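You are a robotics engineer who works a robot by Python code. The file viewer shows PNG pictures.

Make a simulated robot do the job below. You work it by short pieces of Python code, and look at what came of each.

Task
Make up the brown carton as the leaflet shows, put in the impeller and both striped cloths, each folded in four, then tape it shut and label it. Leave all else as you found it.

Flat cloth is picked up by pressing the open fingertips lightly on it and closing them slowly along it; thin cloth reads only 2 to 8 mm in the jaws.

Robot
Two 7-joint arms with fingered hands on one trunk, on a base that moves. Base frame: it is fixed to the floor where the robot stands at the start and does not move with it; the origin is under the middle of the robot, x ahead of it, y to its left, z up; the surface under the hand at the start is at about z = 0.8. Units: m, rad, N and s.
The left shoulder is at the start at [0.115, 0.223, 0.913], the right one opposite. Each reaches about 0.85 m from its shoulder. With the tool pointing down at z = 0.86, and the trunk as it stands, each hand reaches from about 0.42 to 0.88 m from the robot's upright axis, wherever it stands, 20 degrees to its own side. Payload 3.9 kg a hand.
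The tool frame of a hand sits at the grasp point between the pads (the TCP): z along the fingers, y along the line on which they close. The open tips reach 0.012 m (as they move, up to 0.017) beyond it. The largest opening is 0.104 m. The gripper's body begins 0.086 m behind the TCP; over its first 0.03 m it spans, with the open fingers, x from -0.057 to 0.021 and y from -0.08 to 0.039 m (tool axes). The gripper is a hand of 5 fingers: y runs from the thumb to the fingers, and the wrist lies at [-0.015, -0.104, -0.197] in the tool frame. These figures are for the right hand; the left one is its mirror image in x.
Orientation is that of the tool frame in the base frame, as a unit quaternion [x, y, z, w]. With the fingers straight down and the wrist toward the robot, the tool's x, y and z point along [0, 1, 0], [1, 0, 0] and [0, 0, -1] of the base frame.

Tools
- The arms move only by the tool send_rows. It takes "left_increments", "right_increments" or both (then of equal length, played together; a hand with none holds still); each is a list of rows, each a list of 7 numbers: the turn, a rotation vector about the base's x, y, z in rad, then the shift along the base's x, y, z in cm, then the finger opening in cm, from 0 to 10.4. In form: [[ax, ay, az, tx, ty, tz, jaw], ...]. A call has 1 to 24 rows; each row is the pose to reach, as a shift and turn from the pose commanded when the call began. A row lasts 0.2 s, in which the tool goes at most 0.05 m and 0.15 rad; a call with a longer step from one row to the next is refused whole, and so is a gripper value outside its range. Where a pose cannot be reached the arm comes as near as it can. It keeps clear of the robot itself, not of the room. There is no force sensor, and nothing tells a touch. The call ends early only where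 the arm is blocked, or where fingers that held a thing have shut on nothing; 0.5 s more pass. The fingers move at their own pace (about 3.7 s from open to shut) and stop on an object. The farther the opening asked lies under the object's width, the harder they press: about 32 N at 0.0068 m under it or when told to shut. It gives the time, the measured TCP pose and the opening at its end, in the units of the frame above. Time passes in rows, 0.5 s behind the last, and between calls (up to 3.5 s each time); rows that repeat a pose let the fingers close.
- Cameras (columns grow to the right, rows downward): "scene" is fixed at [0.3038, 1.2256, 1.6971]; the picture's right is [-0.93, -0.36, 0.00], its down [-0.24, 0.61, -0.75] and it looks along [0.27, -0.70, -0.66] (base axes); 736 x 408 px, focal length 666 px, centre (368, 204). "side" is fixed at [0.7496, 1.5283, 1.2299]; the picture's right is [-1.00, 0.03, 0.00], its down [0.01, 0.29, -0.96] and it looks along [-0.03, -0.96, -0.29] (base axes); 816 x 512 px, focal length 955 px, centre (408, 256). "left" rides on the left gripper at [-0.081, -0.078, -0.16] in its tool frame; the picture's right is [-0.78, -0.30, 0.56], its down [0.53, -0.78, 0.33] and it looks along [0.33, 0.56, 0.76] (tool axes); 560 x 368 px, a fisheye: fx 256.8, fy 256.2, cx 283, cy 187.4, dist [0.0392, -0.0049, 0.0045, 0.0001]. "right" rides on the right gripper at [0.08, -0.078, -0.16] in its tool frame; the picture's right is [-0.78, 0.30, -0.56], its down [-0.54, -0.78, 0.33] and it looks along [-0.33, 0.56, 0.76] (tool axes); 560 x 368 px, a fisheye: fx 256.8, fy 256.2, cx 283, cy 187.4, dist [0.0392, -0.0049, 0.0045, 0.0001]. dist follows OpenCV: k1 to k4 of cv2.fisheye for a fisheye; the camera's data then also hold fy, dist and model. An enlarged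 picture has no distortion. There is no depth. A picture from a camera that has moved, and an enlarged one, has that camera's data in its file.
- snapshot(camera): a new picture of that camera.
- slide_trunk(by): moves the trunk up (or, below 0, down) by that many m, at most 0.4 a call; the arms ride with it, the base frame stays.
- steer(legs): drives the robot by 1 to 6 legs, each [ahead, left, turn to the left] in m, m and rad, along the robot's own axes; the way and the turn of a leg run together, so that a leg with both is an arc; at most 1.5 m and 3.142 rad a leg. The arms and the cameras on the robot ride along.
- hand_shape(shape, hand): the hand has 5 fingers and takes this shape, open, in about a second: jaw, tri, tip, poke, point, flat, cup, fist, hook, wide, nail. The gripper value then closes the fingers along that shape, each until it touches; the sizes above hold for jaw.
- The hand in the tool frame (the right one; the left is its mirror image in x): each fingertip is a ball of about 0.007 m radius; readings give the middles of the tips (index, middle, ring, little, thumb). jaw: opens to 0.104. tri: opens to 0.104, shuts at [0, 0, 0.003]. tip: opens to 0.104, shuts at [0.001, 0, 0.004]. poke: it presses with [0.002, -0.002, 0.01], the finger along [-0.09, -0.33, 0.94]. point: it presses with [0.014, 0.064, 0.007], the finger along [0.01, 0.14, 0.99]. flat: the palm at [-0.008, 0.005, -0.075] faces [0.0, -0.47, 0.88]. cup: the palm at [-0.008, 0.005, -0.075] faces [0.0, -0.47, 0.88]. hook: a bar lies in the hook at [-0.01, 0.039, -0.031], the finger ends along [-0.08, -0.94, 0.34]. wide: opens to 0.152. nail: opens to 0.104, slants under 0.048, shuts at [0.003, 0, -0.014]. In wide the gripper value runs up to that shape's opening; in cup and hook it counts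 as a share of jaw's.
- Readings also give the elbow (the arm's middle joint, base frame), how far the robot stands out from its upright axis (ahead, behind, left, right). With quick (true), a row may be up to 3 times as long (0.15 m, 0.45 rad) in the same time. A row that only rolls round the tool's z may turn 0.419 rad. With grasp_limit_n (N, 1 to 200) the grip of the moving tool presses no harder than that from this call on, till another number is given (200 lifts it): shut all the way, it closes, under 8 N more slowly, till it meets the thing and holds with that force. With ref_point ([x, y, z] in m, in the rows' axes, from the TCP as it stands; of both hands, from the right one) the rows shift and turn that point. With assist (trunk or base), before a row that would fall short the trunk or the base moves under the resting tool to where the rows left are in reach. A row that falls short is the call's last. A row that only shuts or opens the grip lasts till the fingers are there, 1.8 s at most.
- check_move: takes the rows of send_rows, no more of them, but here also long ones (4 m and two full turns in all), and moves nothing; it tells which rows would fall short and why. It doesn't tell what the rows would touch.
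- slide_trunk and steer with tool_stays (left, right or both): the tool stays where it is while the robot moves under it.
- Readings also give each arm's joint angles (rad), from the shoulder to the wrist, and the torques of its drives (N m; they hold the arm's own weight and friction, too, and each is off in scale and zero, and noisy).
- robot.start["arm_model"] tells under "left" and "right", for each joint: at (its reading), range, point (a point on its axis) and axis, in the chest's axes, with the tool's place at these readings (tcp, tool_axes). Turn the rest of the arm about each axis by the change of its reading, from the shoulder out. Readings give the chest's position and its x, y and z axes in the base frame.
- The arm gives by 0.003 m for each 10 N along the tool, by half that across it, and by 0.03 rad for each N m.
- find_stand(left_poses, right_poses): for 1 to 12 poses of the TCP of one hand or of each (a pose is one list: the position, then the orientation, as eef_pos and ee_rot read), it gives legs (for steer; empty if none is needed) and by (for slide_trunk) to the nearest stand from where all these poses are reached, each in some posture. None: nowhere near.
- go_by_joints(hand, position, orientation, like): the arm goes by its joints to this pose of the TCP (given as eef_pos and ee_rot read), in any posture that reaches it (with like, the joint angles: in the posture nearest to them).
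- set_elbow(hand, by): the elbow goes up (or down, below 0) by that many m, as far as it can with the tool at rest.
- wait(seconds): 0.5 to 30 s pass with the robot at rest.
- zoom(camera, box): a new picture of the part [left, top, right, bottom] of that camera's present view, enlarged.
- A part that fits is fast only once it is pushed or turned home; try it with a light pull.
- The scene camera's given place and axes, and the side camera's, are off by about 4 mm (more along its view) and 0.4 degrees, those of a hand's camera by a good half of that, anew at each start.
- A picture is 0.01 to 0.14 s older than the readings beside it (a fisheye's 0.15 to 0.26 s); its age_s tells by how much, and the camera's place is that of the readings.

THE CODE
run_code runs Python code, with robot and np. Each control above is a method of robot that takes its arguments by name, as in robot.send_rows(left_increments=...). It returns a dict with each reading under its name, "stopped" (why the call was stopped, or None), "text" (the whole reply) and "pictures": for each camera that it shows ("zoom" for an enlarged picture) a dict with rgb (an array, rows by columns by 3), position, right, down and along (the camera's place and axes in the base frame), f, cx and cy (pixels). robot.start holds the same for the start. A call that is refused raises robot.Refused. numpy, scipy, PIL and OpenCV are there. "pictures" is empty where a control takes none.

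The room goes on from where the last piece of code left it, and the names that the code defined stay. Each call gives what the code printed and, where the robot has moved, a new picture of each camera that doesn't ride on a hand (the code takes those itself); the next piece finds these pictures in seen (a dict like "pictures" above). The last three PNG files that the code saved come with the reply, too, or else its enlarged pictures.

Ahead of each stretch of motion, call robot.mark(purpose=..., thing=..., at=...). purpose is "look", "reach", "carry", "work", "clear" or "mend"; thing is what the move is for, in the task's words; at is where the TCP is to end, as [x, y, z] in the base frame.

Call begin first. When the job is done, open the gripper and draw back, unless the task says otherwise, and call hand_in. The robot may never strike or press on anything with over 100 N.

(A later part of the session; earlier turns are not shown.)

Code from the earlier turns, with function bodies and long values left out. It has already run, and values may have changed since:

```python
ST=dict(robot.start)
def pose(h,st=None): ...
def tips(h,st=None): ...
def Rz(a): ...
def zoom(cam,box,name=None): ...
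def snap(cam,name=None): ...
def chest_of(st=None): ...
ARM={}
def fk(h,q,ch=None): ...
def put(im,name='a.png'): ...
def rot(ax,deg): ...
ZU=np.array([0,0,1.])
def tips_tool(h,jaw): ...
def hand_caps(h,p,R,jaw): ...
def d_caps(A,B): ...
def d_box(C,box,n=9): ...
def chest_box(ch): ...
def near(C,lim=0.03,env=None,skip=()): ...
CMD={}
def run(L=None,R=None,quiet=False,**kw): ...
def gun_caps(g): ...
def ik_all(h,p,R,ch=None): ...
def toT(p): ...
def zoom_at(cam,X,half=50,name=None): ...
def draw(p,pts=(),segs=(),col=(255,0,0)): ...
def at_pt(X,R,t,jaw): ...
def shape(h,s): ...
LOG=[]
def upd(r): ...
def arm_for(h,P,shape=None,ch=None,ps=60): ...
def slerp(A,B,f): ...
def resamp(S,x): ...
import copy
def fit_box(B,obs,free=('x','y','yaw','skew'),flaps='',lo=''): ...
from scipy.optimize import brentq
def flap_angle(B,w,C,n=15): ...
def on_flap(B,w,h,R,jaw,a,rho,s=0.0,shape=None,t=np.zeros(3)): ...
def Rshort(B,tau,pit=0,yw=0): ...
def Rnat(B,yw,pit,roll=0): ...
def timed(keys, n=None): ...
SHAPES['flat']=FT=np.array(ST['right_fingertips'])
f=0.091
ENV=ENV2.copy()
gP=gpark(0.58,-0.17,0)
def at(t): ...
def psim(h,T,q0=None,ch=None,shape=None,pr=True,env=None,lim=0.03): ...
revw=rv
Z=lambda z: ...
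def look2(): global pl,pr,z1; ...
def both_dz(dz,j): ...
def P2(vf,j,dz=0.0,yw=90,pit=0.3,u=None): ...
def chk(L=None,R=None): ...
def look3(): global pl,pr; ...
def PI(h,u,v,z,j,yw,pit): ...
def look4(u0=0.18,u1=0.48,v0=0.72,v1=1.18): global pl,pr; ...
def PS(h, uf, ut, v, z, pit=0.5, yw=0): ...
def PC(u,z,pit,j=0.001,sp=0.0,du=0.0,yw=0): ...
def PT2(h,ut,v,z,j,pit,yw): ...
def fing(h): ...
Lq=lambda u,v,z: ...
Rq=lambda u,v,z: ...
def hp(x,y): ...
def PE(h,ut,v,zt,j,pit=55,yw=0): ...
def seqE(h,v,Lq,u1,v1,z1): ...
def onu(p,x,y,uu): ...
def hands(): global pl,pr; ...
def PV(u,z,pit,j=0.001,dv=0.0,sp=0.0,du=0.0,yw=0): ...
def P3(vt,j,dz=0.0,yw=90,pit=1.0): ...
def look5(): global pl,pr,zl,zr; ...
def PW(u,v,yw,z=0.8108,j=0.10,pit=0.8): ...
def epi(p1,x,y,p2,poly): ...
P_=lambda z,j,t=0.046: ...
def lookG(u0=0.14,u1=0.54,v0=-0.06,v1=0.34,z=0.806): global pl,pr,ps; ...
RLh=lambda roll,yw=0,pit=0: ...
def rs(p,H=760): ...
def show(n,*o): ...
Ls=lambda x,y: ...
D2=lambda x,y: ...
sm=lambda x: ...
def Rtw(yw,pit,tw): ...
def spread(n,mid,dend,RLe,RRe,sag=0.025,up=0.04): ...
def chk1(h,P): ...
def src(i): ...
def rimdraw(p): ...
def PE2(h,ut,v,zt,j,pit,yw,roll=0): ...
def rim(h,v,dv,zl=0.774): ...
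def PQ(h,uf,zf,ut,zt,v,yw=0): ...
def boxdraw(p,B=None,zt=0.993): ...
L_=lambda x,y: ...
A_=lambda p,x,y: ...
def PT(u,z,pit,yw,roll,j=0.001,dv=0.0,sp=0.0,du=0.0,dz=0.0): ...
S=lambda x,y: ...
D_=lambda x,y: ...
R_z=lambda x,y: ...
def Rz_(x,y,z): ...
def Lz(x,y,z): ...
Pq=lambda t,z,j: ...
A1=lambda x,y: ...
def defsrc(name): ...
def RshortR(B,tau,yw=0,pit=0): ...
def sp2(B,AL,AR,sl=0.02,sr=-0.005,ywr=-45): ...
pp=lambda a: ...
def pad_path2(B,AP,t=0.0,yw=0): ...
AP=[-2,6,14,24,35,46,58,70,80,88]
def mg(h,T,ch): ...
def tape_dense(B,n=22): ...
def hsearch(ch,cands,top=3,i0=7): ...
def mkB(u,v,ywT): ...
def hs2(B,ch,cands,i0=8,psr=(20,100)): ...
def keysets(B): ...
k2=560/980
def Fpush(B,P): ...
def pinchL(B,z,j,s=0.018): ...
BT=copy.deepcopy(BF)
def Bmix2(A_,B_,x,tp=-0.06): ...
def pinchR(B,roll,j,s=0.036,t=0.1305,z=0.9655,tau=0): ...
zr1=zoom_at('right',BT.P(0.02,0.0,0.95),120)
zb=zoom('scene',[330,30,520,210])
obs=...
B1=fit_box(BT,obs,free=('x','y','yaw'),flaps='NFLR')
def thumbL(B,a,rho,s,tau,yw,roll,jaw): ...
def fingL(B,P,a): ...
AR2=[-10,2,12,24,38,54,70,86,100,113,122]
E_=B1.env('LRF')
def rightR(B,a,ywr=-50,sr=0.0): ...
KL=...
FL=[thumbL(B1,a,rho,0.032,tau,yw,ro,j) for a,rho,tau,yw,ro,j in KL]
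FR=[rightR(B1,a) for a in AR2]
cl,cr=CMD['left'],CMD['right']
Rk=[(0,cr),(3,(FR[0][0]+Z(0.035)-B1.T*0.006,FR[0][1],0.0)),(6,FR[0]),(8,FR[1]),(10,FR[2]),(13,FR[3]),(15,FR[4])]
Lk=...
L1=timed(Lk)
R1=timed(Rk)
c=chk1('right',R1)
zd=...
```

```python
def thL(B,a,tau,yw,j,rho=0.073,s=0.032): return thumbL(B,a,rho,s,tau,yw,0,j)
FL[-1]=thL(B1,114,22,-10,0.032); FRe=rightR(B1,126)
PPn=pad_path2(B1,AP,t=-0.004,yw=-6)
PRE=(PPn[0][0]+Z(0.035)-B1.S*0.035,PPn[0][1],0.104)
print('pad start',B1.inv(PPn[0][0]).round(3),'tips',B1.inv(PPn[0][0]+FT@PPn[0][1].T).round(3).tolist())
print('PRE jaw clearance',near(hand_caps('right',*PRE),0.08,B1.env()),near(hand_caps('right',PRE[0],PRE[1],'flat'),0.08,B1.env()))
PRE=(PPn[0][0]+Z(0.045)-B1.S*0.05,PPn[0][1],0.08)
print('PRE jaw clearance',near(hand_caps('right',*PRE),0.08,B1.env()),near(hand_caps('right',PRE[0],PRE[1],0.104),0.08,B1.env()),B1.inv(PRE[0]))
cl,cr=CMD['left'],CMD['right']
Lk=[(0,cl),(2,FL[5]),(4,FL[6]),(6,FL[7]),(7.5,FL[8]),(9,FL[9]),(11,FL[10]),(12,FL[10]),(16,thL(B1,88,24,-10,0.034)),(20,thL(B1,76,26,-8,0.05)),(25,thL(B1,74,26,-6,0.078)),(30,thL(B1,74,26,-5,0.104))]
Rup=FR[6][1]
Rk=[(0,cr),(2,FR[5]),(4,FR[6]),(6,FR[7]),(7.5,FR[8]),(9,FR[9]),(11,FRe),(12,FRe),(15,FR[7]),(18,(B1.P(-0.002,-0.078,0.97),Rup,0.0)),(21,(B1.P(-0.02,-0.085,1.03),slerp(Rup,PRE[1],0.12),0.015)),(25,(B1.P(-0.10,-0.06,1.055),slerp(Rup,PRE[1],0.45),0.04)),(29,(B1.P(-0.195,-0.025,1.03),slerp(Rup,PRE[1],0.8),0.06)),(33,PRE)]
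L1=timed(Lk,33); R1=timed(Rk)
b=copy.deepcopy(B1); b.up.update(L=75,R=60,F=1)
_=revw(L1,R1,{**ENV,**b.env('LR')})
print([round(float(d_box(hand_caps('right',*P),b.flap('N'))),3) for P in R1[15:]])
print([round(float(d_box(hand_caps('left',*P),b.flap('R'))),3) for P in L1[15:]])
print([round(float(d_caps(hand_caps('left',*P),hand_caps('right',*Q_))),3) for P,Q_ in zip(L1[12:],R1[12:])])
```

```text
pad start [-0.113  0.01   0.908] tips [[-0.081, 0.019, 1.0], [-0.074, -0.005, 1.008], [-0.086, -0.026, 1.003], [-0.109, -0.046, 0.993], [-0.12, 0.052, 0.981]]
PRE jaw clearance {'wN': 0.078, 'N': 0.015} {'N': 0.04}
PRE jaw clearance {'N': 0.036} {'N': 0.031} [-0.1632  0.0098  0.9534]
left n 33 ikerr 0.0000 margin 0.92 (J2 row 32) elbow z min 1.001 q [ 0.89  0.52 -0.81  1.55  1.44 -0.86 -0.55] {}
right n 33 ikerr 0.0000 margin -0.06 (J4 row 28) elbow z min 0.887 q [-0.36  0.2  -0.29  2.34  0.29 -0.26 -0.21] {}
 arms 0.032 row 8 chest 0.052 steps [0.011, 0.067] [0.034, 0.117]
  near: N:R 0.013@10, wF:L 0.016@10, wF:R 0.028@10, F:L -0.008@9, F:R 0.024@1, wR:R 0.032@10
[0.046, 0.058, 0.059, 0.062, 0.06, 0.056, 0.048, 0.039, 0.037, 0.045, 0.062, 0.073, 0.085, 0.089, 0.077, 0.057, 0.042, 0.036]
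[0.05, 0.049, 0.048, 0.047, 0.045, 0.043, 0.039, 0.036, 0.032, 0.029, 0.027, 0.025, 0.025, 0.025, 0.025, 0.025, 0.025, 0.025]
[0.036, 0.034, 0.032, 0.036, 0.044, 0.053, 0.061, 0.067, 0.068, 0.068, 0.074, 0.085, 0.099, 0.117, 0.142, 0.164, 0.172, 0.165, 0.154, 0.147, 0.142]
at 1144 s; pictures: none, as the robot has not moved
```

```python
print(ARM['right']['rg'].round(2).tolist()); print(toT(fk('right',np.array(ST['right_joint angles']))[2][1]))
for yw in (-6,-18):
  PPn=pad_path2(B1,AP,t=-0.004,yw=yw)
  print('yw',yw); s_=psim('right',PPn,q0=ik_all('right',*PPn[0][:2])[0][np.argmin(np.abs(ik_all('right',*PPn[0][:2])[3]-54)+100*(ik_all('right',*PPn[0][:2])[0][:,5]>0))],shape='flat'); print([round(float(a[0][3]),2) for a in s_])
  for dz,ds,dt,dy,pit in ((0.045,-0.05,0,0,58),(0.09,-0.01,-0.02,0,58),(0.09,-0.01,-0.08,15,58),(0.11,0.0,-0.10,25,45),(0.12,0.02,-0.10,30,35)):
    P=(PPn[0][0]+Z(dz)+B1.S*ds+B1.T*dt,Rnat(B1,yw+dy,pit),0.09); a=arm_for('right',P,ps=55)
    print((dz,ds,dt,dy,pit),a and (a[0].round(2),round(a[1],2)),near(hand_caps('right',*P),0.07,B1.env('LR')),near(hand_caps('right',P[0],P[1],'flat'),0.07,B1.env('LR')))
```

```text
[[-1.15, 2.97], [-0.4, 2.57], [-2.57, 2.57], [0.03, 2.51], [-2.86, 2.86], [-2.01, 2.01], [-3.0, 3.0]]
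[ 0.1167 -0.0393  1.1929]
yw -6
right n 10 ikerr 0.0000 margin 0.42 (J4 row 0) elbow z min 0.937 q [ 0.71  0.57 -1.24  1.98 -0.04 -0.98  1.06] {}
[2.1, 2.07, 2.05, 2.05, 2.05, 2.05, 2.04, 2.02, 2.0, 1.98]
(0.045, -0.05, 0, 0, 58) (array([ 0.12,  0.8 , -0.94,  2.34, -1.06, -0.7 ,  1.52]), np.float64(0.18)) {'N': 0.034} {'N': 0.057}
(0.09, -0.01, -0.02, 0, 58) (array([ 0.29,  0.76, -0.87,  2.34, -0.72, -0.71,  1.3 ]), np.float64(0.17)) {'wN': 0.068, 'N': 0.038} {}
(0.09, -0.01, -0.08, 15, 58) (array([ 0.11,  0.79, -0.39,  2.15,  0.82, -0.14, -0.04]), np.float64(0.36)) {'wN': 0.068, 'N': 0.038} {}
(0.11, 0.0, -0.1, 25, 45) (array([ 0.37,  0.84, -0.36,  2.06,  1.41, -0.54, -0.41]), np.float64(0.45)) {'N': 0.047} {}
(0.12, 0.02, -0.1, 30, 35) (array([ 0.64,  0.82, -0.5 ,  1.96,  1.43, -0.78, -0.34]), np.float64(0.56)) {'N': 0.031} {}
yw -18
right n 10 ikerr 0.0000 margin 0.43 (J4 row 0) elbow z min 0.936 q [ 0.65  0.42 -1.21  1.96 -0.21 -1.25  1.15] {}
[2.08, 2.06, 2.04, 2.03, 2.04, 2.04, 2.02, 2.0, 1.98, 1.96]
(0.045, -0.05, 0, 0, 58) (array([ 0.38,  0.73, -1.31,  2.33, -1.1 , -1.19,  1.49]), np.float64(0.18)) {'N': 0.03} {'N': 0.054}
(0.09, -0.01, -0.02, 0, 58) (array([ 0.47,  0.67, -1.15,  2.34, -0.86, -1.13,  1.34]), np.float64(0.17)) {'wN': 0.065, 'N': 0.038} {}
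(0.09, -0.01, -0.08, 15, 58) (array([ 0.15,  0.78, -0.56,  2.25, -0.48, -0.4 ,  1.16]), np.float64(0.26)) {'wN': 0.066, 'N': 0.038} {}
(0.11, 0.0, -0.1, 25, 45) (array([ 0.34,  0.83, -0.42,  2.2 ,  0.71, -0.54,  0.24]), np.float64(0.32)) {'N': 0.045} {}
(0.12, 0.02, -0.1, 30, 35) (array([ 0.6 ,  0.81, -0.52,  2.1 ,  0.97, -0.77,  0.11]), np.float64(0.42)) {'N': 0.031} {}
at 1144 s; pictures: none, as the robot has not moved
```

```python
PPn=pad_path2(B1,AP,t=-0.004,yw=-12)
for PRE in ((PPn[0][0]+Z(0.125)+B1.S*0.012-B1.T*0.075,Rnat(B1,2,36),0.07),(PPn[0][0]+Z(0.13)+B1.S*0.02-B1.T*0.06,Rnat(B1,-4,32),0.07)):
    Rk=[(0,cr),(2,FR[5]),(4,FR[6]),(6,FR[7]),(7.5,FR[8]),(9,FR[9]),(11,FRe),(12,FRe),(15,FR[7]),(18,(B1.P(-0.002,-0.078,0.97),Rup,0.0)),(22,(B1.P(-0.025,-0.085,1.035),slerp(Rup,PRE[1],0.25),0.02)),(26,(B1.P(-0.07,-0.075,1.048),slerp(Rup,PRE[1],0.7),0.045)),(30,PRE)]
    R1=timed(Rk); L1=timed(Lk)
    R2=timed([(0,(PRE[0],PRE[1],0.104)),(6,(PPn[0][0]+Z(0.045)-B1.S*0.004-B1.T*0.02,slerp(PRE[1],PPn[0][1],0.7),0.104)),(10,PPn[0])])
    s1=psim('right',R1); s2=psim('right',R2+PPn[1:],q0=s1[-1][0],shape='flat')
    print(np.array([a[0][[3,4,5,6]] for a in (s1+s2)[18::2]]).round(2).tolist())
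    print([round(float(d_box(a[1],b.flap('N'))),3) for a in s1[17:]+s2[:10]], 'chest',round(min(d_box(a[1][:16]+a[1][19:],chest_box(chest_of())) for a in s1+s2),3))
    print('PRE',B1.inv(PRE[0]).round(3),[near(hand_caps('right',PRE[0],PRE[1],j),0.06,b.env()) for j in (0.07,0.104,'flat')],[round(d_caps(hand_caps('right',PRE[0],PRE[1],j),hand_caps('left',*L1[-1])),3) for j in (0.104,'flat')])
```

```text
right n 30 ikerr 0.0000 margin 0.24 (J4 row 29) elbow z min 0.938 q [ 0.43  0.54 -0.34  2.27  0.59 -1.06  0.23] {}
right n 19 ikerr 0.0000 margin 0.18 (J4 row 3) elbow z min 0.865 q [ 0.09 -0.04 -0.46  1.98 -0.15 -0.99  0.14] {'table': (0.015, 18)}
[[1.15, 1.41, -1.47, -0.64], [1.36, 1.38, -1.43, -0.48], [1.6, 1.3, -1.33, -0.32], [1.89, 1.12, -1.2, -0.09], [2.1, 0.89, -1.12, 0.09], [2.25, 0.64, -1.07, 0.21], [2.28, 0.55, -1.04, 0.23], [2.33, 0.31, -0.89, 0.24], [2.31, 0.03, -0.64, 0.23], [2.23, -0.13, -0.41, 0.21], [2.12, -0.23, -0.19, 0.19], [2.07, -0.25, -0.18, 0.18], [2.05, -0.24, -0.32, 0.17], [2.05, -0.2, -0.62, 0.16], [2.02, -0.17, -0.88, 0.14], [1.98, -0.15, -0.99, 0.14]]
[0.059, 0.061, 0.06, 0.056, 0.052, 0.044, 0.037, 0.032, 0.03, 0.028, 0.028, 0.031, 0.034, 0.093, 0.084, 0.071, 0.056, 0.042, 0.03, 0.02, 0.014, 0.005, 0.001] chest 0.096
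PRE [-0.1   -0.063  1.033] [{'N': 0.034}, {'N': 0.046}, {}] [np.float64(0.071), np.float64(0.086)]
right n 30 ikerr 0.0000 margin 0.22 (J4 row 29) elbow z min 0.948 q [ 0.55  0.49 -0.48  2.29  0.41 -1.25  0.42] {}
right n 19 ikerr 0.0000 margin 0.16 (J4 row 2) elbow z min 0.867 q [ 0.19  0.13 -0.61  1.98 -0.16 -1.03  0.39] {'table': (0.013, 18)}
[[1.16, 1.4, -1.47, -0.63], [1.37, 1.37, -1.43, -0.45], [1.62, 1.26, -1.34, -0.26], [1.92, 1.04, -1.24, 0.01], [2.12, 0.78, -1.22, 0.23], [2.27, 0.47, -1.24, 0.4], [2.31, 0.38, -1.22, 0.43], [2.35, 0.14, -1.03, 0.46], [2.33, -0.17, -0.73, 0.5], [2.23, -0.38, -0.47, 0.53], [2.12, -0.54, -0.22, 0.54], [2.07, -0.56, -0.21, 0.53], [2.05, -0.5, -0.36, 0.52], [2.05, -0.35, -0.68, 0.47], [2.02, -0.22, -0.92, 0.41], [1.98, -0.16, -1.03, 0.39]]
[0.059, 0.061, 0.06, 0.056, 0.051, 0.044, 0.037, 0.033, 0.031, 0.03, 0.029, 0.03, 0.032, 0.094, 0.084, 0.072, 0.056, 0.041, 0.029, 0.019, 0.013, 0.005, 0.001] chest 0.096
PRE [-0.092 -0.048  1.038] [{'N': 0.032}, {'N': 0.042}, {}] [np.float64(0.06), np.float64(0.076)]
at 1144 s; pictures: none, as the robot has not moved
```

```python
def q_sw(h,P,psw,ch=None):
    Qs,ms,el_,ps=ik_all(h,P[0],P[1],ch); k=np.argmin(np.abs(ps-psw)+100*(Qs[:,5]>0)); return Qs[k],el_[k]
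PRE=(PPn[0][0]+Z(0.13)+B1.S*0.016-B1.T*0.07,Rnat(B1,0,34),0.075)
Rk=[(0,cr),(2,FR[5]),(4,FR[6]),(6,FR[7]),(7.5,FR[8]),(9,FR[9]),(11,FRe),(12,FRe),(15,FR[7]),(18,(B1.P(-0.002,-0.078,0.97),Rup,0.0)),(22,(B1.P(-0.025,-0.085,1.037),slerp(Rup,PRE[1],0.25),0.025)),(26,(B1.P(-0.07,-0.075,1.05),slerp(Rup,PRE[1],0.7),0.05)),(30,PRE)]
R1=timed(Rk); L1=timed(Lk); s1=psim('right',R1); print('elbow at PRE',fk('right',s1[-1][0])[2][3].round(3))
R2=timed([(0,(PRE[0],PRE[1],0.104)),(6,(PPn[0][0]+Z(0.045)-B1.S*0.004-B1.T*0.02,slerp(PRE[1],PPn[0][1],0.7),0.104)),(10,PPn[0])])
for psw in (54,66,78):
    q0,el_=q_sw('right',PRE,psw); print(psw,el_.round(3),q0.round(2))
    s2=psim('right',R2+PPn[1:],q0=q0,shape='flat'); print('  J6 max',max(a[0][5] for a in s2).round(2),'elbow',[round(float(fk('right',a[0])[2][3][2]),3) for a in s2[::3]], 'gun',round(min(d_caps(a[1],gun_caps(gP)) for a in s2),3))
_=revw(L1,R1,{**ENV,**b.env('LR')})
print(chk1('right',R1[1::2]),chk1('left',L1[1::2]))
```

```text
right n 30 ikerr 0.0000 margin 0.24 (J4 row 29) elbow z min 0.945 q [ 0.49  0.53 -0.4   2.28  0.53 -1.14  0.31] {}
elbow at PRE [ 0.214 -0.249  0.945]
54 [ 0.214 -0.308  1.003] [ 0.66  0.76 -0.65  2.28  0.5  -1.    0.59]
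right n 19 ikerr 0.0000 margin 0.17 (J4 row 3) elbow z min 0.870 q [ 0.28  0.25 -0.74  1.98 -0.16 -1.05  0.57] {'table': (0.019, 15)}
  J6 max -0.22 elbow [0.997, 0.933, 0.887, 0.874, 0.87, 0.88, 0.886] gun 0.194
66 [ 0.217 -0.338  1.053] [ 0.84  0.89 -0.88  2.28  0.45 -0.91  0.8 ]
right n 19 ikerr 0.0000 margin 0.17 (J4 row 3) elbow z min 0.888 q [ 0.43  0.38 -0.93  1.98 -0.15 -1.08  0.81] {}
  J6 max -0.53 elbow [1.046, 0.975, 0.916, 0.89, 0.89, 0.906, 0.913] gun 0.194
78 [ 0.223 -0.358  1.107] [ 1.11  0.98 -1.2   2.28  0.38 -0.83  1.04]
right n 19 ikerr 0.0000 margin 0.17 (J4 row 3) elbow z min 0.934 q [ 0.66  0.49 -1.2   1.98 -0.13 -1.12  1.09] {}
  J6 max -0.84 elbow [1.1, 1.028, 0.966, 0.938, 0.935, 0.949, 0.957] gun 0.194
left n 30 ikerr 0.0000 margin 0.92 (J2 row 29) elbow z min 1.001 q [ 0.89  0.52 -0.81  1.55  1.44 -0.86 -0.55] {}
right n 30 ikerr 0.0000 margin 0.24 (J4 row 29) elbow z min 0.945 q [ 0.49  0.53 -0.4   2.28  0.53 -1.14  0.31] {}
 arms 0.032 row 8 chest 0.175 steps [0.011, 0.067] [0.021, 0.11]
  near: N:R 0.013@10, wF:L 0.016@10, wF:R 0.028@10, F:L -0.008@9, F:R 0.024@1, wR:R 0.032@10
every row is in reach every row is in reach
at 1144 s; pictures: scene, side
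```

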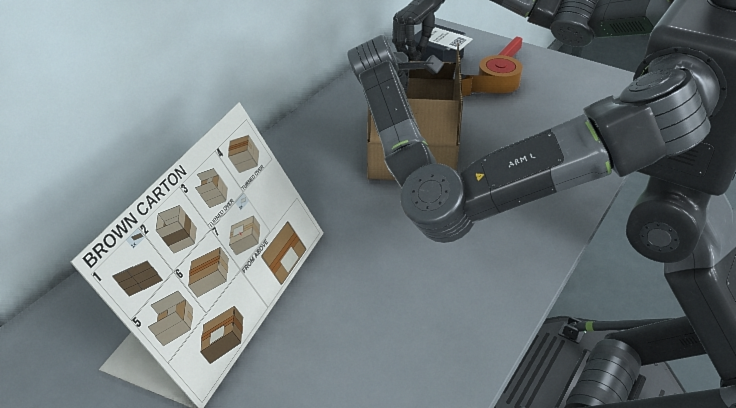

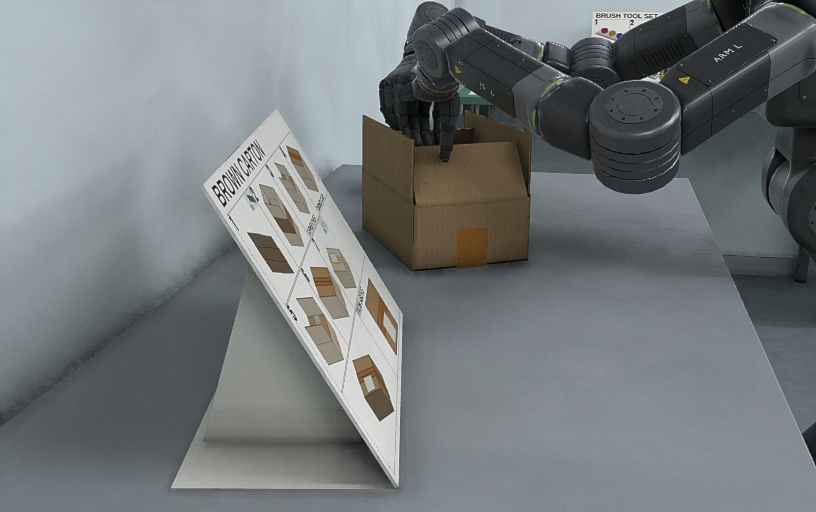

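```python
try: run(L1[:11],R1[:11])
except RuntimeError as e: print('stop',e)
b=copy.deepcopy(B1); b.up.update(L=108,R=118,F=0)
zd=zoom('side',[345,90,555,290]); l=snap('left'); r=snap('right')
put(np.hstack([rs({'rgb':draw(l,segs=b.segs((1,)))},600),rs({'rgb':draw(r,segs=b.segs((1,)))},600)]),'z2.png')
print(B1.inv(tips('left')).round(3).tolist(),B1.inv(tips('right')).round(3).tolist())
```

```text
left p [0.6687 0.0915 0.8937] err mm [-0.4 -1.   2.9] deg [-0.4 -0.  -0. ] w 0.0332 q [0.834, 0.548, -0.845, 1.473, 1.567, -0.885, -0.78]
right p [ 0.6723 -0.0101  0.8775] err mm [-0.7  1.6  2.2] deg [ 0.3 -0.1  0.2] w 0.0 q [0.932, 0.264, -0.651, 1.122, 1.29, -1.323, -0.759]
[[0.018, 0.016, 0.899], [0.035, 0.014, 0.898], [0.05, 0.012, 0.903], [0.066, 0.012, 0.915], [0.032, 0.058, 0.882]] [[0.001, -0.05, 0.875], [0.009, -0.065, 0.873], [0.019, -0.079, 0.874], [0.032, -0.091, 0.884], [-0.003, -0.061, 0.875]]
at 1147 s; pictures: scene, side, z2.png
```

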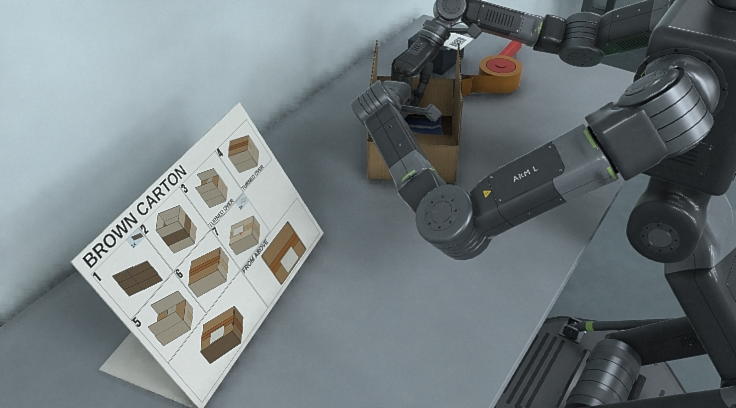

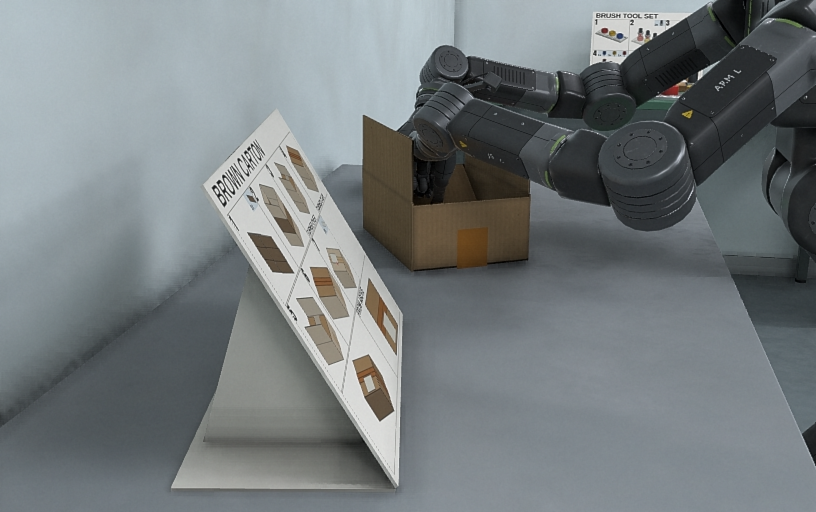

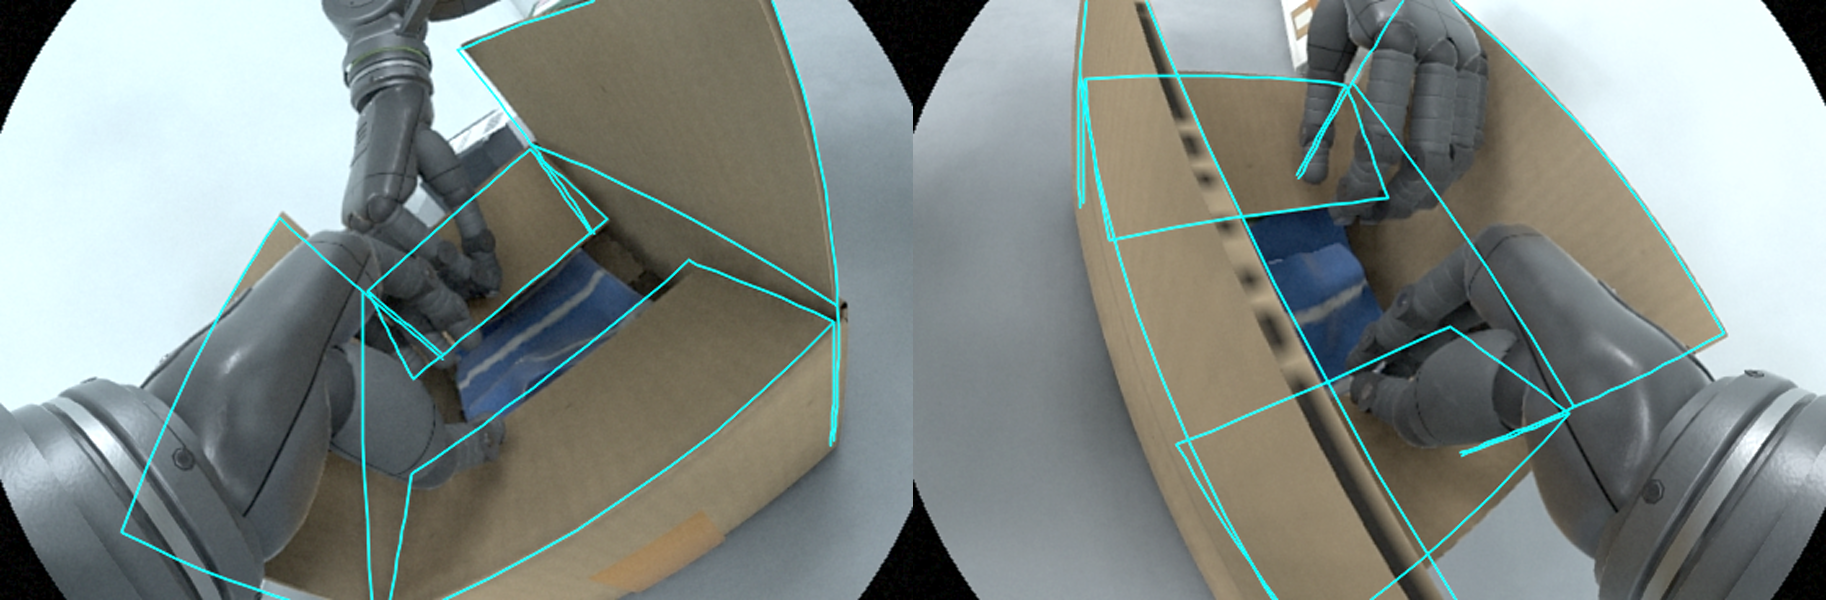

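```python
robot.mark(purpose='reach',thing='carton near long top flap',at=PRE[0].tolist())
try: run(L1[12:],R1[12:],grasp_limit_n=200)
except RuntimeError as e: print('stop',e)
b=copy.deepcopy(B1); b.up.update(L=70,R=58,F=1)
zd=zoom('side',[345,90,555,290]); zl1=zoom_at('left',B1.P(0,-0.03,0.93),110); zr1=zoom_at('right',B1.P(0.0,-0.02,0.94),130)
put(np.hstack([rs({'rgb':draw(zl1,segs=b.segs((1,)))},840),rs({'rgb':draw(zr1,segs=b.segs((1,)))},840)]),'z2.png')
print(B1.inv(tips('left')).round(3).tolist(),ST['right_elbow'] if 'right_elbow' in ST else [k for k in ST if 'elbow' in k])
```

```text
left p [0.676  0.065  0.9571] err mm [-0.9 -0.3  0.1] deg [-0.2  0.1 -0.3] w 0.0936 q [0.902, 0.531, -0.827, 1.562, 1.456, -0.848, -0.541]
right p [ 0.5805 -0.0386  1.039 ] err mm [-0.6 -0.2  0.6] deg [-0.1  0.1 -0.1] w 0.0768 q [0.496, 0.518, -0.391, 2.285, 0.532, -1.162, 0.305]
[[0.015, -0.041, 0.98], [0.033, -0.045, 0.979], [0.049, -0.045, 0.982], [0.066, -0.036, 0.999], [0.03, 0.06, 0.93]] [0.215, -0.2471, 0.943]
at 1154 s; pictures: scene, side, z2.png
```

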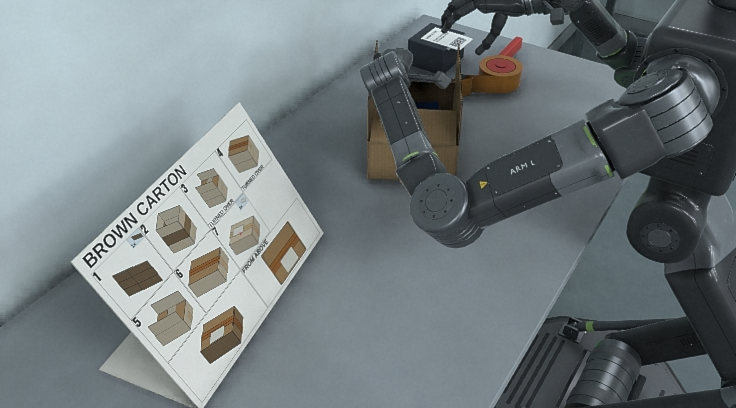

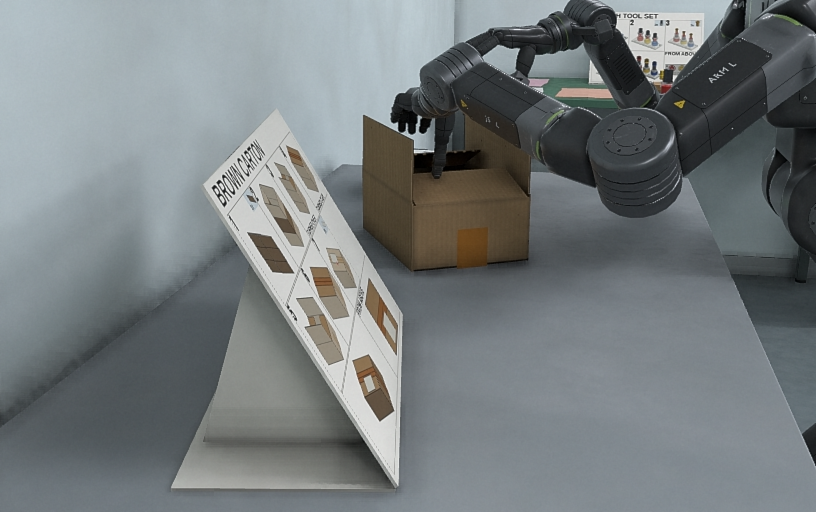

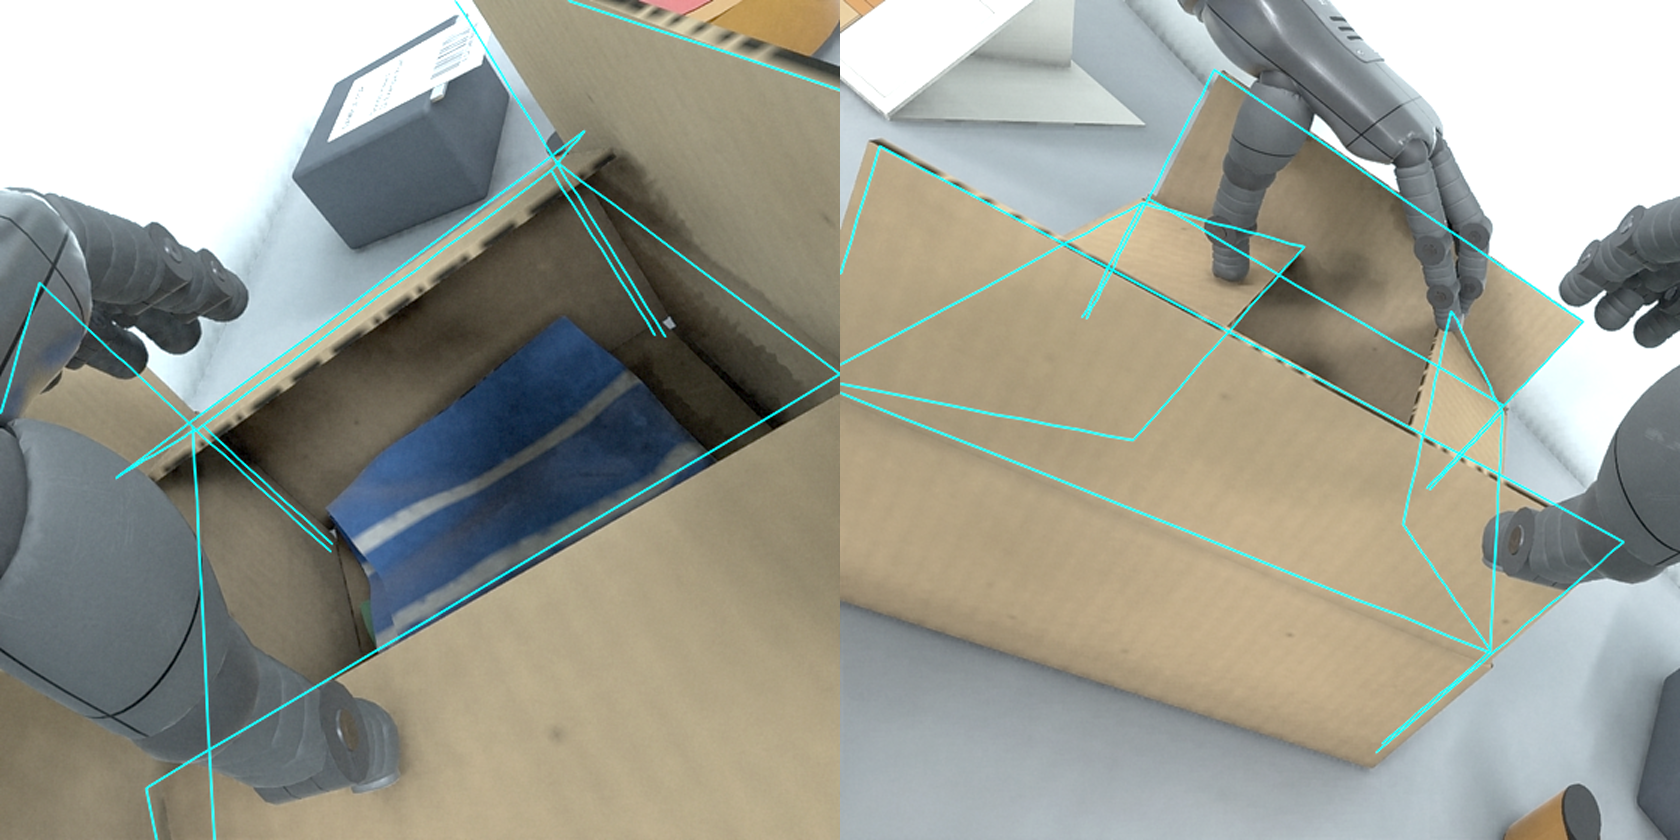

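```python
robot.mark(purpose='reach',thing='carton near long top flap',at=PPn[0][0].tolist())
r=upd(robot.set_elbow(hand='right',by=0.145)); print(r['stopped'],ST['right_elbow'],np.round(ST['right_joint angles'],2))
shape('right','flat'); print(ST['right_fingertips'],ST['right_width'],CMD['right'][2],np.round(CMD['left'][0]-pose('left')[0],4),CMD['left'][2],ST['left_width'])
HDn=at_pt(B1.P(0.032,0.0575,0.9058),Rz(-3)@Rshort(B1,0,0),tips_tool('left',0.104)[4],0.104)
cl,cr=CMD['left'],(CMD['right'][0],CMD['right'][1],0.104)
L1=timed([(0,cl),(3,thL(B1,75,15,-4,0.104)),(6,thL(B1,83,5,-3,0.104)),(9,HDn)],11)
print([B1.inv(P[0]+P[1]@tips_tool('left',0.104)[1]).round(3).tolist() for P in L1[1:9:2]])
lag=lambda a: np.interp(a,[-2,6,14,24,70,88],[0.006,0.008,0.010,0.012,0.012,0.011])
PPp=[(p-Z(lag(a)),Rm,j) for (p,Rm,j),a in zip(PPn,AP)]
R2=timed([(0,cr),(6,(PPn[0][0]+Z(0.04)-B1.S*0.003-B1.T*0.015,slerp(PRE[1],PPn[0][1],0.75),0.104)),(9,(PPn[0][0]+Z(0.008),PPn[0][1],0.104)),(11,PPp[0])])
s2=psim('right',R2+PPn[1:],shape='flat'); LCh=hand_caps('left',*HDn)
print('to left',[round(float(d_caps(a[1],LCh)),3) for a in s2[8:]]); print('J6',max(a[0][5] for a in s2).round(2))
print(chk1('right',R2+PPp[1:]))
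```

```text
None [0.22, -0.353, 1.09] [ 1.02  0.96 -1.09  2.29  0.4  -0.86  0.97]
None [[0.0109, 0.0952, -0.0224], [-0.0101, 0.1033, -0.016], [-0.0318, 0.095, -0.0214], [-0.0533, 0.0713, -0.0322], [0.0451, 0.0538, -0.0458]] 0.096
[[0.0109, 0.0952, -0.0224], [-0.0101, 0.1033, -0.016], [-0.0318, 0.095, -0.0214], [-0.0533, 0.0713, -0.0322], [0.0451, 0.0538, -0.0458]] 0.096 0.104 [ 0.001   0.0004 -0.0001] 0.104 0.0916
[[0.034, -0.05, 0.966], [0.036, -0.055, 0.947], [0.037, -0.059, 0.927], [0.037, -0.061, 0.908]]
right n 20 ikerr 0.0000 margin 0.18 (J4 row 2) elbow z min 0.918 q [ 0.58  0.46 -1.11  1.98 -0.13 -1.11  1.  ] {}
to left [0.074, 0.073, 0.073, 0.061, 0.048, 0.033, 0.02, 0.015, 0.018, 0.019, 0.021, 0.02]
J6 -0.8
every row is in reach
at 1158 s; pictures: scene, side
```

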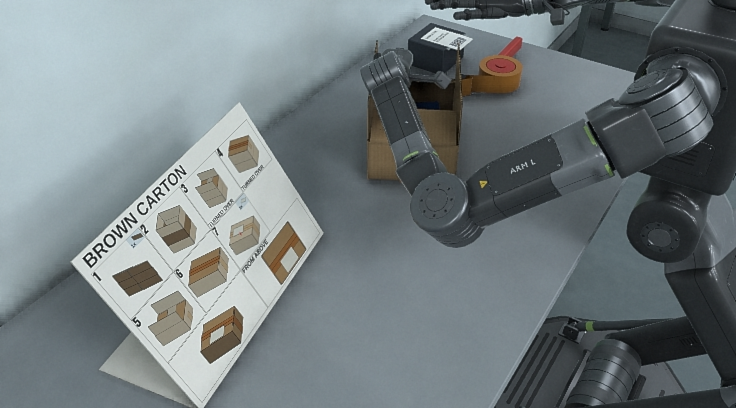

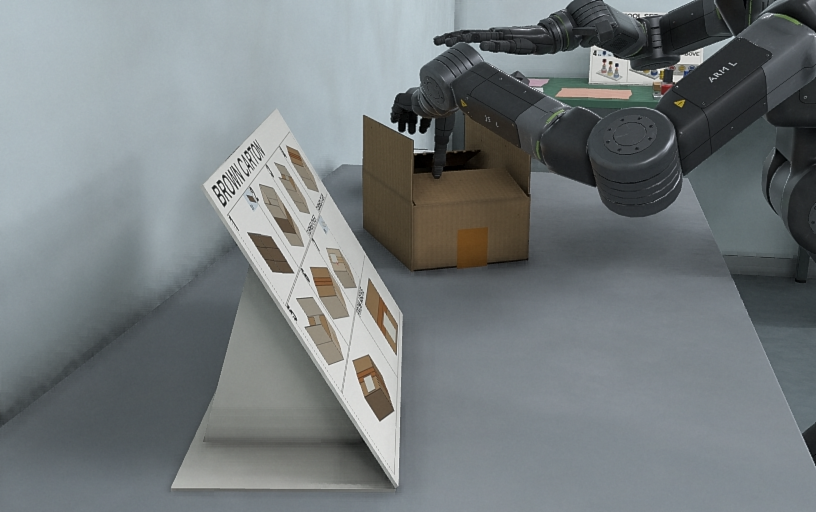

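```python
print(np.array(ST['left_fingertips']).round(4).tolist()); print(tips_tool('left',0.104).round(4).tolist()); print(B1.inv(tips('left')).round(4).tolist())
print([ (round(l_['time_s'],1),l_['left_width']) for l_ in LOG[-5:]])
```

```text
[[-0.0071, 0.0579, 0.0026], [0.0115, 0.0587, 0.0044], [0.0279, 0.0592, 0.0016], [0.0433, 0.0571, -0.0187], [-0.0012, -0.0551, 0.0017]]
[[-0.006, 0.058, 0.003], [0.011, 0.059, 0.004], [0.028, 0.06, 0.0], [0.043, 0.057, -0.019], [-0.0, -0.059, 0.002]]
[[0.0145, -0.0415, 0.9802], [0.0328, -0.0447, 0.9789], [0.0493, -0.0454, 0.9816], [0.0656, -0.0361, 0.9989], [0.0296, 0.0595, 0.9314]]
[(1144.0, 0.0368), (1146.8, 0.0332), (1150.9, 0.0936), (1156.1, 0.0916), (1157.3, 0.0916)]
at 1158 s; pictures: none, as the robot has not moved
```

```python
sh=-B1.T*0.002
L1=timed([(0,cl),(3,(lambda P:(P[0]+sh,P[1],P[2]))(thL(B1,75,15,-4,0.104))),(6,(lambda P:(P[0]+sh,P[1],P[2]))(thL(B1,83,5,-3,0.104))),(9,(HDn[0]+sh*0.5,HDn[1],0.104))],11)
robot.mark(purpose='work',thing='carton short top flaps',at=HDn[0].tolist())
try: run(L1,R2)
except RuntimeError as e: print('stop',e)
b=copy.deepcopy(B1); b.up.update(L=90,R=90,F=1,N=0)
zd=zoom('side',[345,90,555,290]); l=snap('left'); r=snap('right')
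put(rs({'rgb':draw(zd,segs=b.segs((1,)))},700),'z1.png'); put(np.hstack([rs({'rgb':draw(l,segs=b.segs((1,)))},600),rs({'rgb':draw(r,segs=b.segs((1,)))},600)]),'z2.png')
print(B1.inv(tips('left')).round(3).tolist(),B1.inv(tips('right')).round(3).tolist(),ST['right_fingertips'])
```

```text
left p [0.6806 0.0527 0.9093] err mm [-1.8 -0.4  1.5] deg [ 0.  -0.1  0.1] w 0.0908 q [1.121, 0.353, -1.049, 1.34, 1.227, -1.148, -0.297]
right p [0.5426 0.0232 0.9054] err mm [-1.7 -0.1  3. ] deg [ 0.2 -0.3 -0. ] w 0.0 q [0.248, 0.628, -1.086, 2.091, -1.182, -0.829, 1.606]
[[0.017, -0.06, 0.907], [0.036, -0.061, 0.905], [0.052, -0.063, 0.908], [0.067, -0.061, 0.928], [0.029, 0.053, 0.908]] [[-0.084, 0.017, 1.005], [-0.078, -0.007, 1.006], [-0.091, -0.027, 1.002], [-0.116, -0.043, 0.988], [-0.116, 0.054, 0.978]] [[0.0116, 0.0993, -0.0287], [-0.011, 0.1057, -0.0204], [-0.0332, 0.098, -0.025], [-0.0546, 0.075, -0.036], [0.0409, 0.0562, -0.0475]]
at 1163 s; pictures: scene, side, z1.png, z2.png
```

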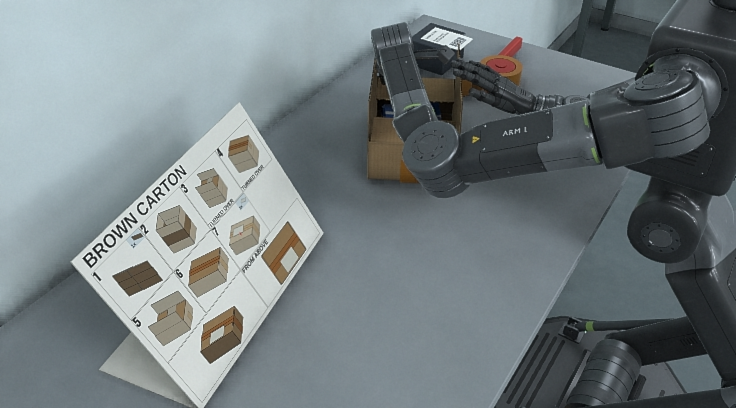

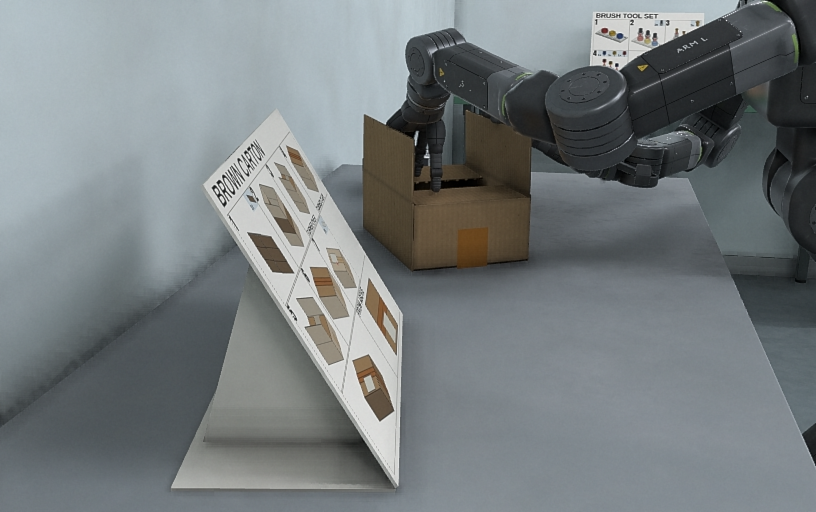

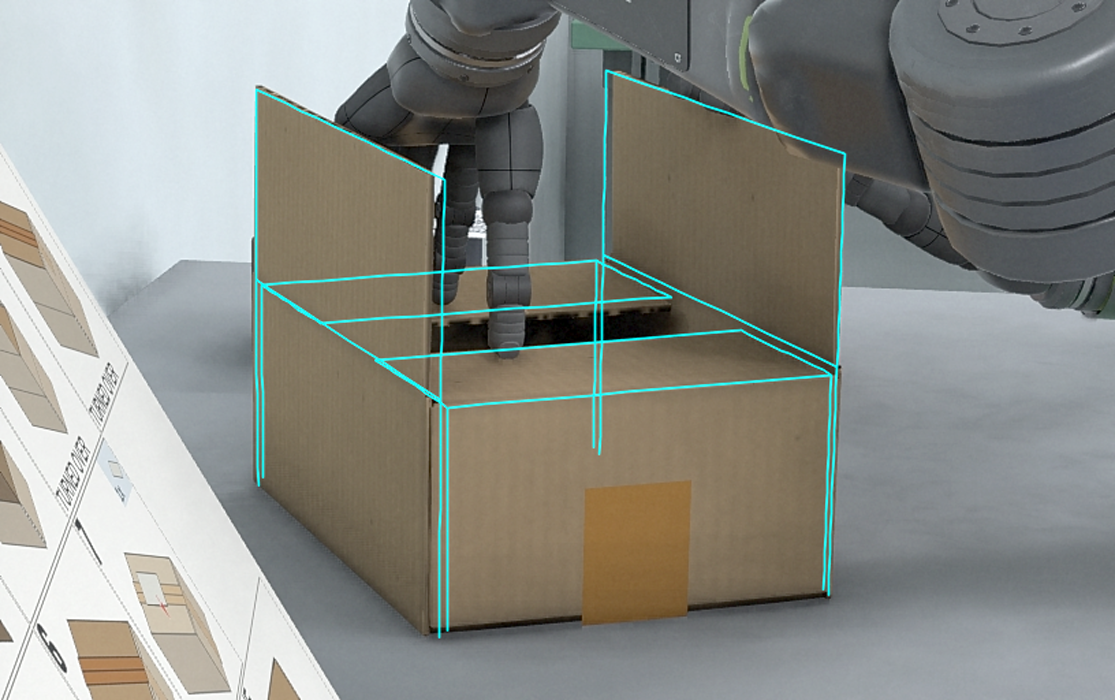

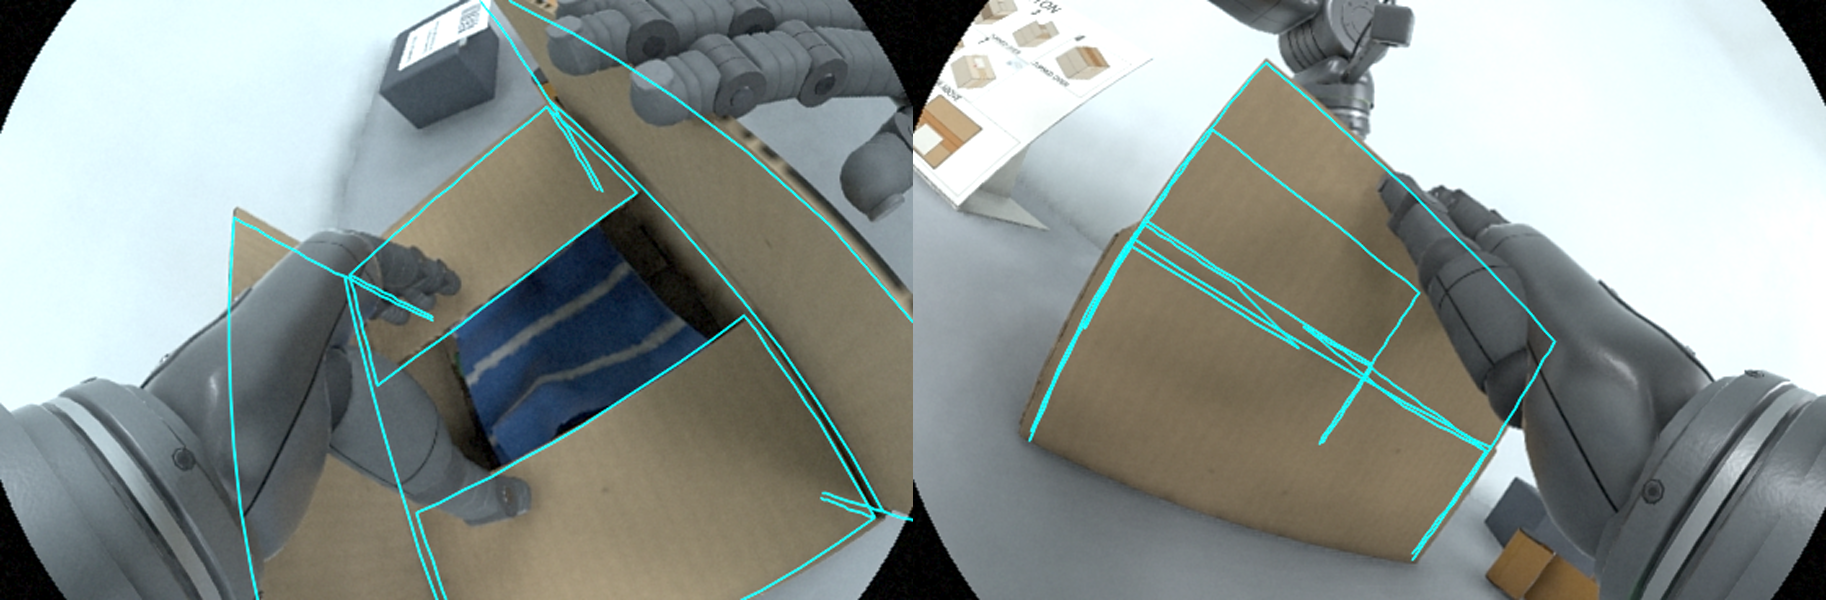

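```python
R3=resamp(PPp,[0.4,0.9,1.5,2.1,2.7,3.3,3.9,4.5,5])
robot.mark(purpose='work',thing='carton near long top flap',at=PPn[-1][0].tolist())
try: run(None,R3)
except RuntimeError as e: print('stop',e)
b=copy.deepcopy(B1); b.up.update(L=90,R=92,F=1,N=42)
zd=zoom('side',[345,90,555,290]); l=snap('left'); r=snap('right')
put(rs({'rgb':draw(zd,segs=b.segs((1,)))},700),'z1.png'); put(np.hstack([rs({'rgb':draw(l,segs=b.segs((1,)))},600),rs({'rgb':draw(r,segs=b.segs((1,)))},600)]),'z2.png')
print(B1.inv(tips('left')).round(3).tolist(),B1.inv(tips('right')).round(3).tolist())
```

```text
left p [0.6812 0.0526 0.9095] err mm [-1.2 -0.5  1.7] deg [-0.   0.1  0.1] w 0.0908 q [1.121, 0.351, -1.047, 1.337, 1.229, -1.148, -0.298]
right p [0.5867 0.0418 0.8831] err mm [ 0.4 -0.2  5.2] deg [ 0.3 -0.7  0. ] w 0.096 q [0.45, 0.525, -1.107, 2.037, -0.592, -0.925, 1.229]
[[0.018, -0.06, 0.907], [0.036, -0.063, 0.905], [0.052, -0.063, 0.908], [0.068, -0.062, 0.928], [0.029, 0.053, 0.908]] [[-0.01, 0.016, 0.962], [-0.003, -0.008, 0.968], [-0.018, -0.028, 0.965], [-0.046, -0.044, 0.96], [-0.048, 0.054, 0.956]]
at 1168 s; pictures: scene, side, z1.png, z2.png
```

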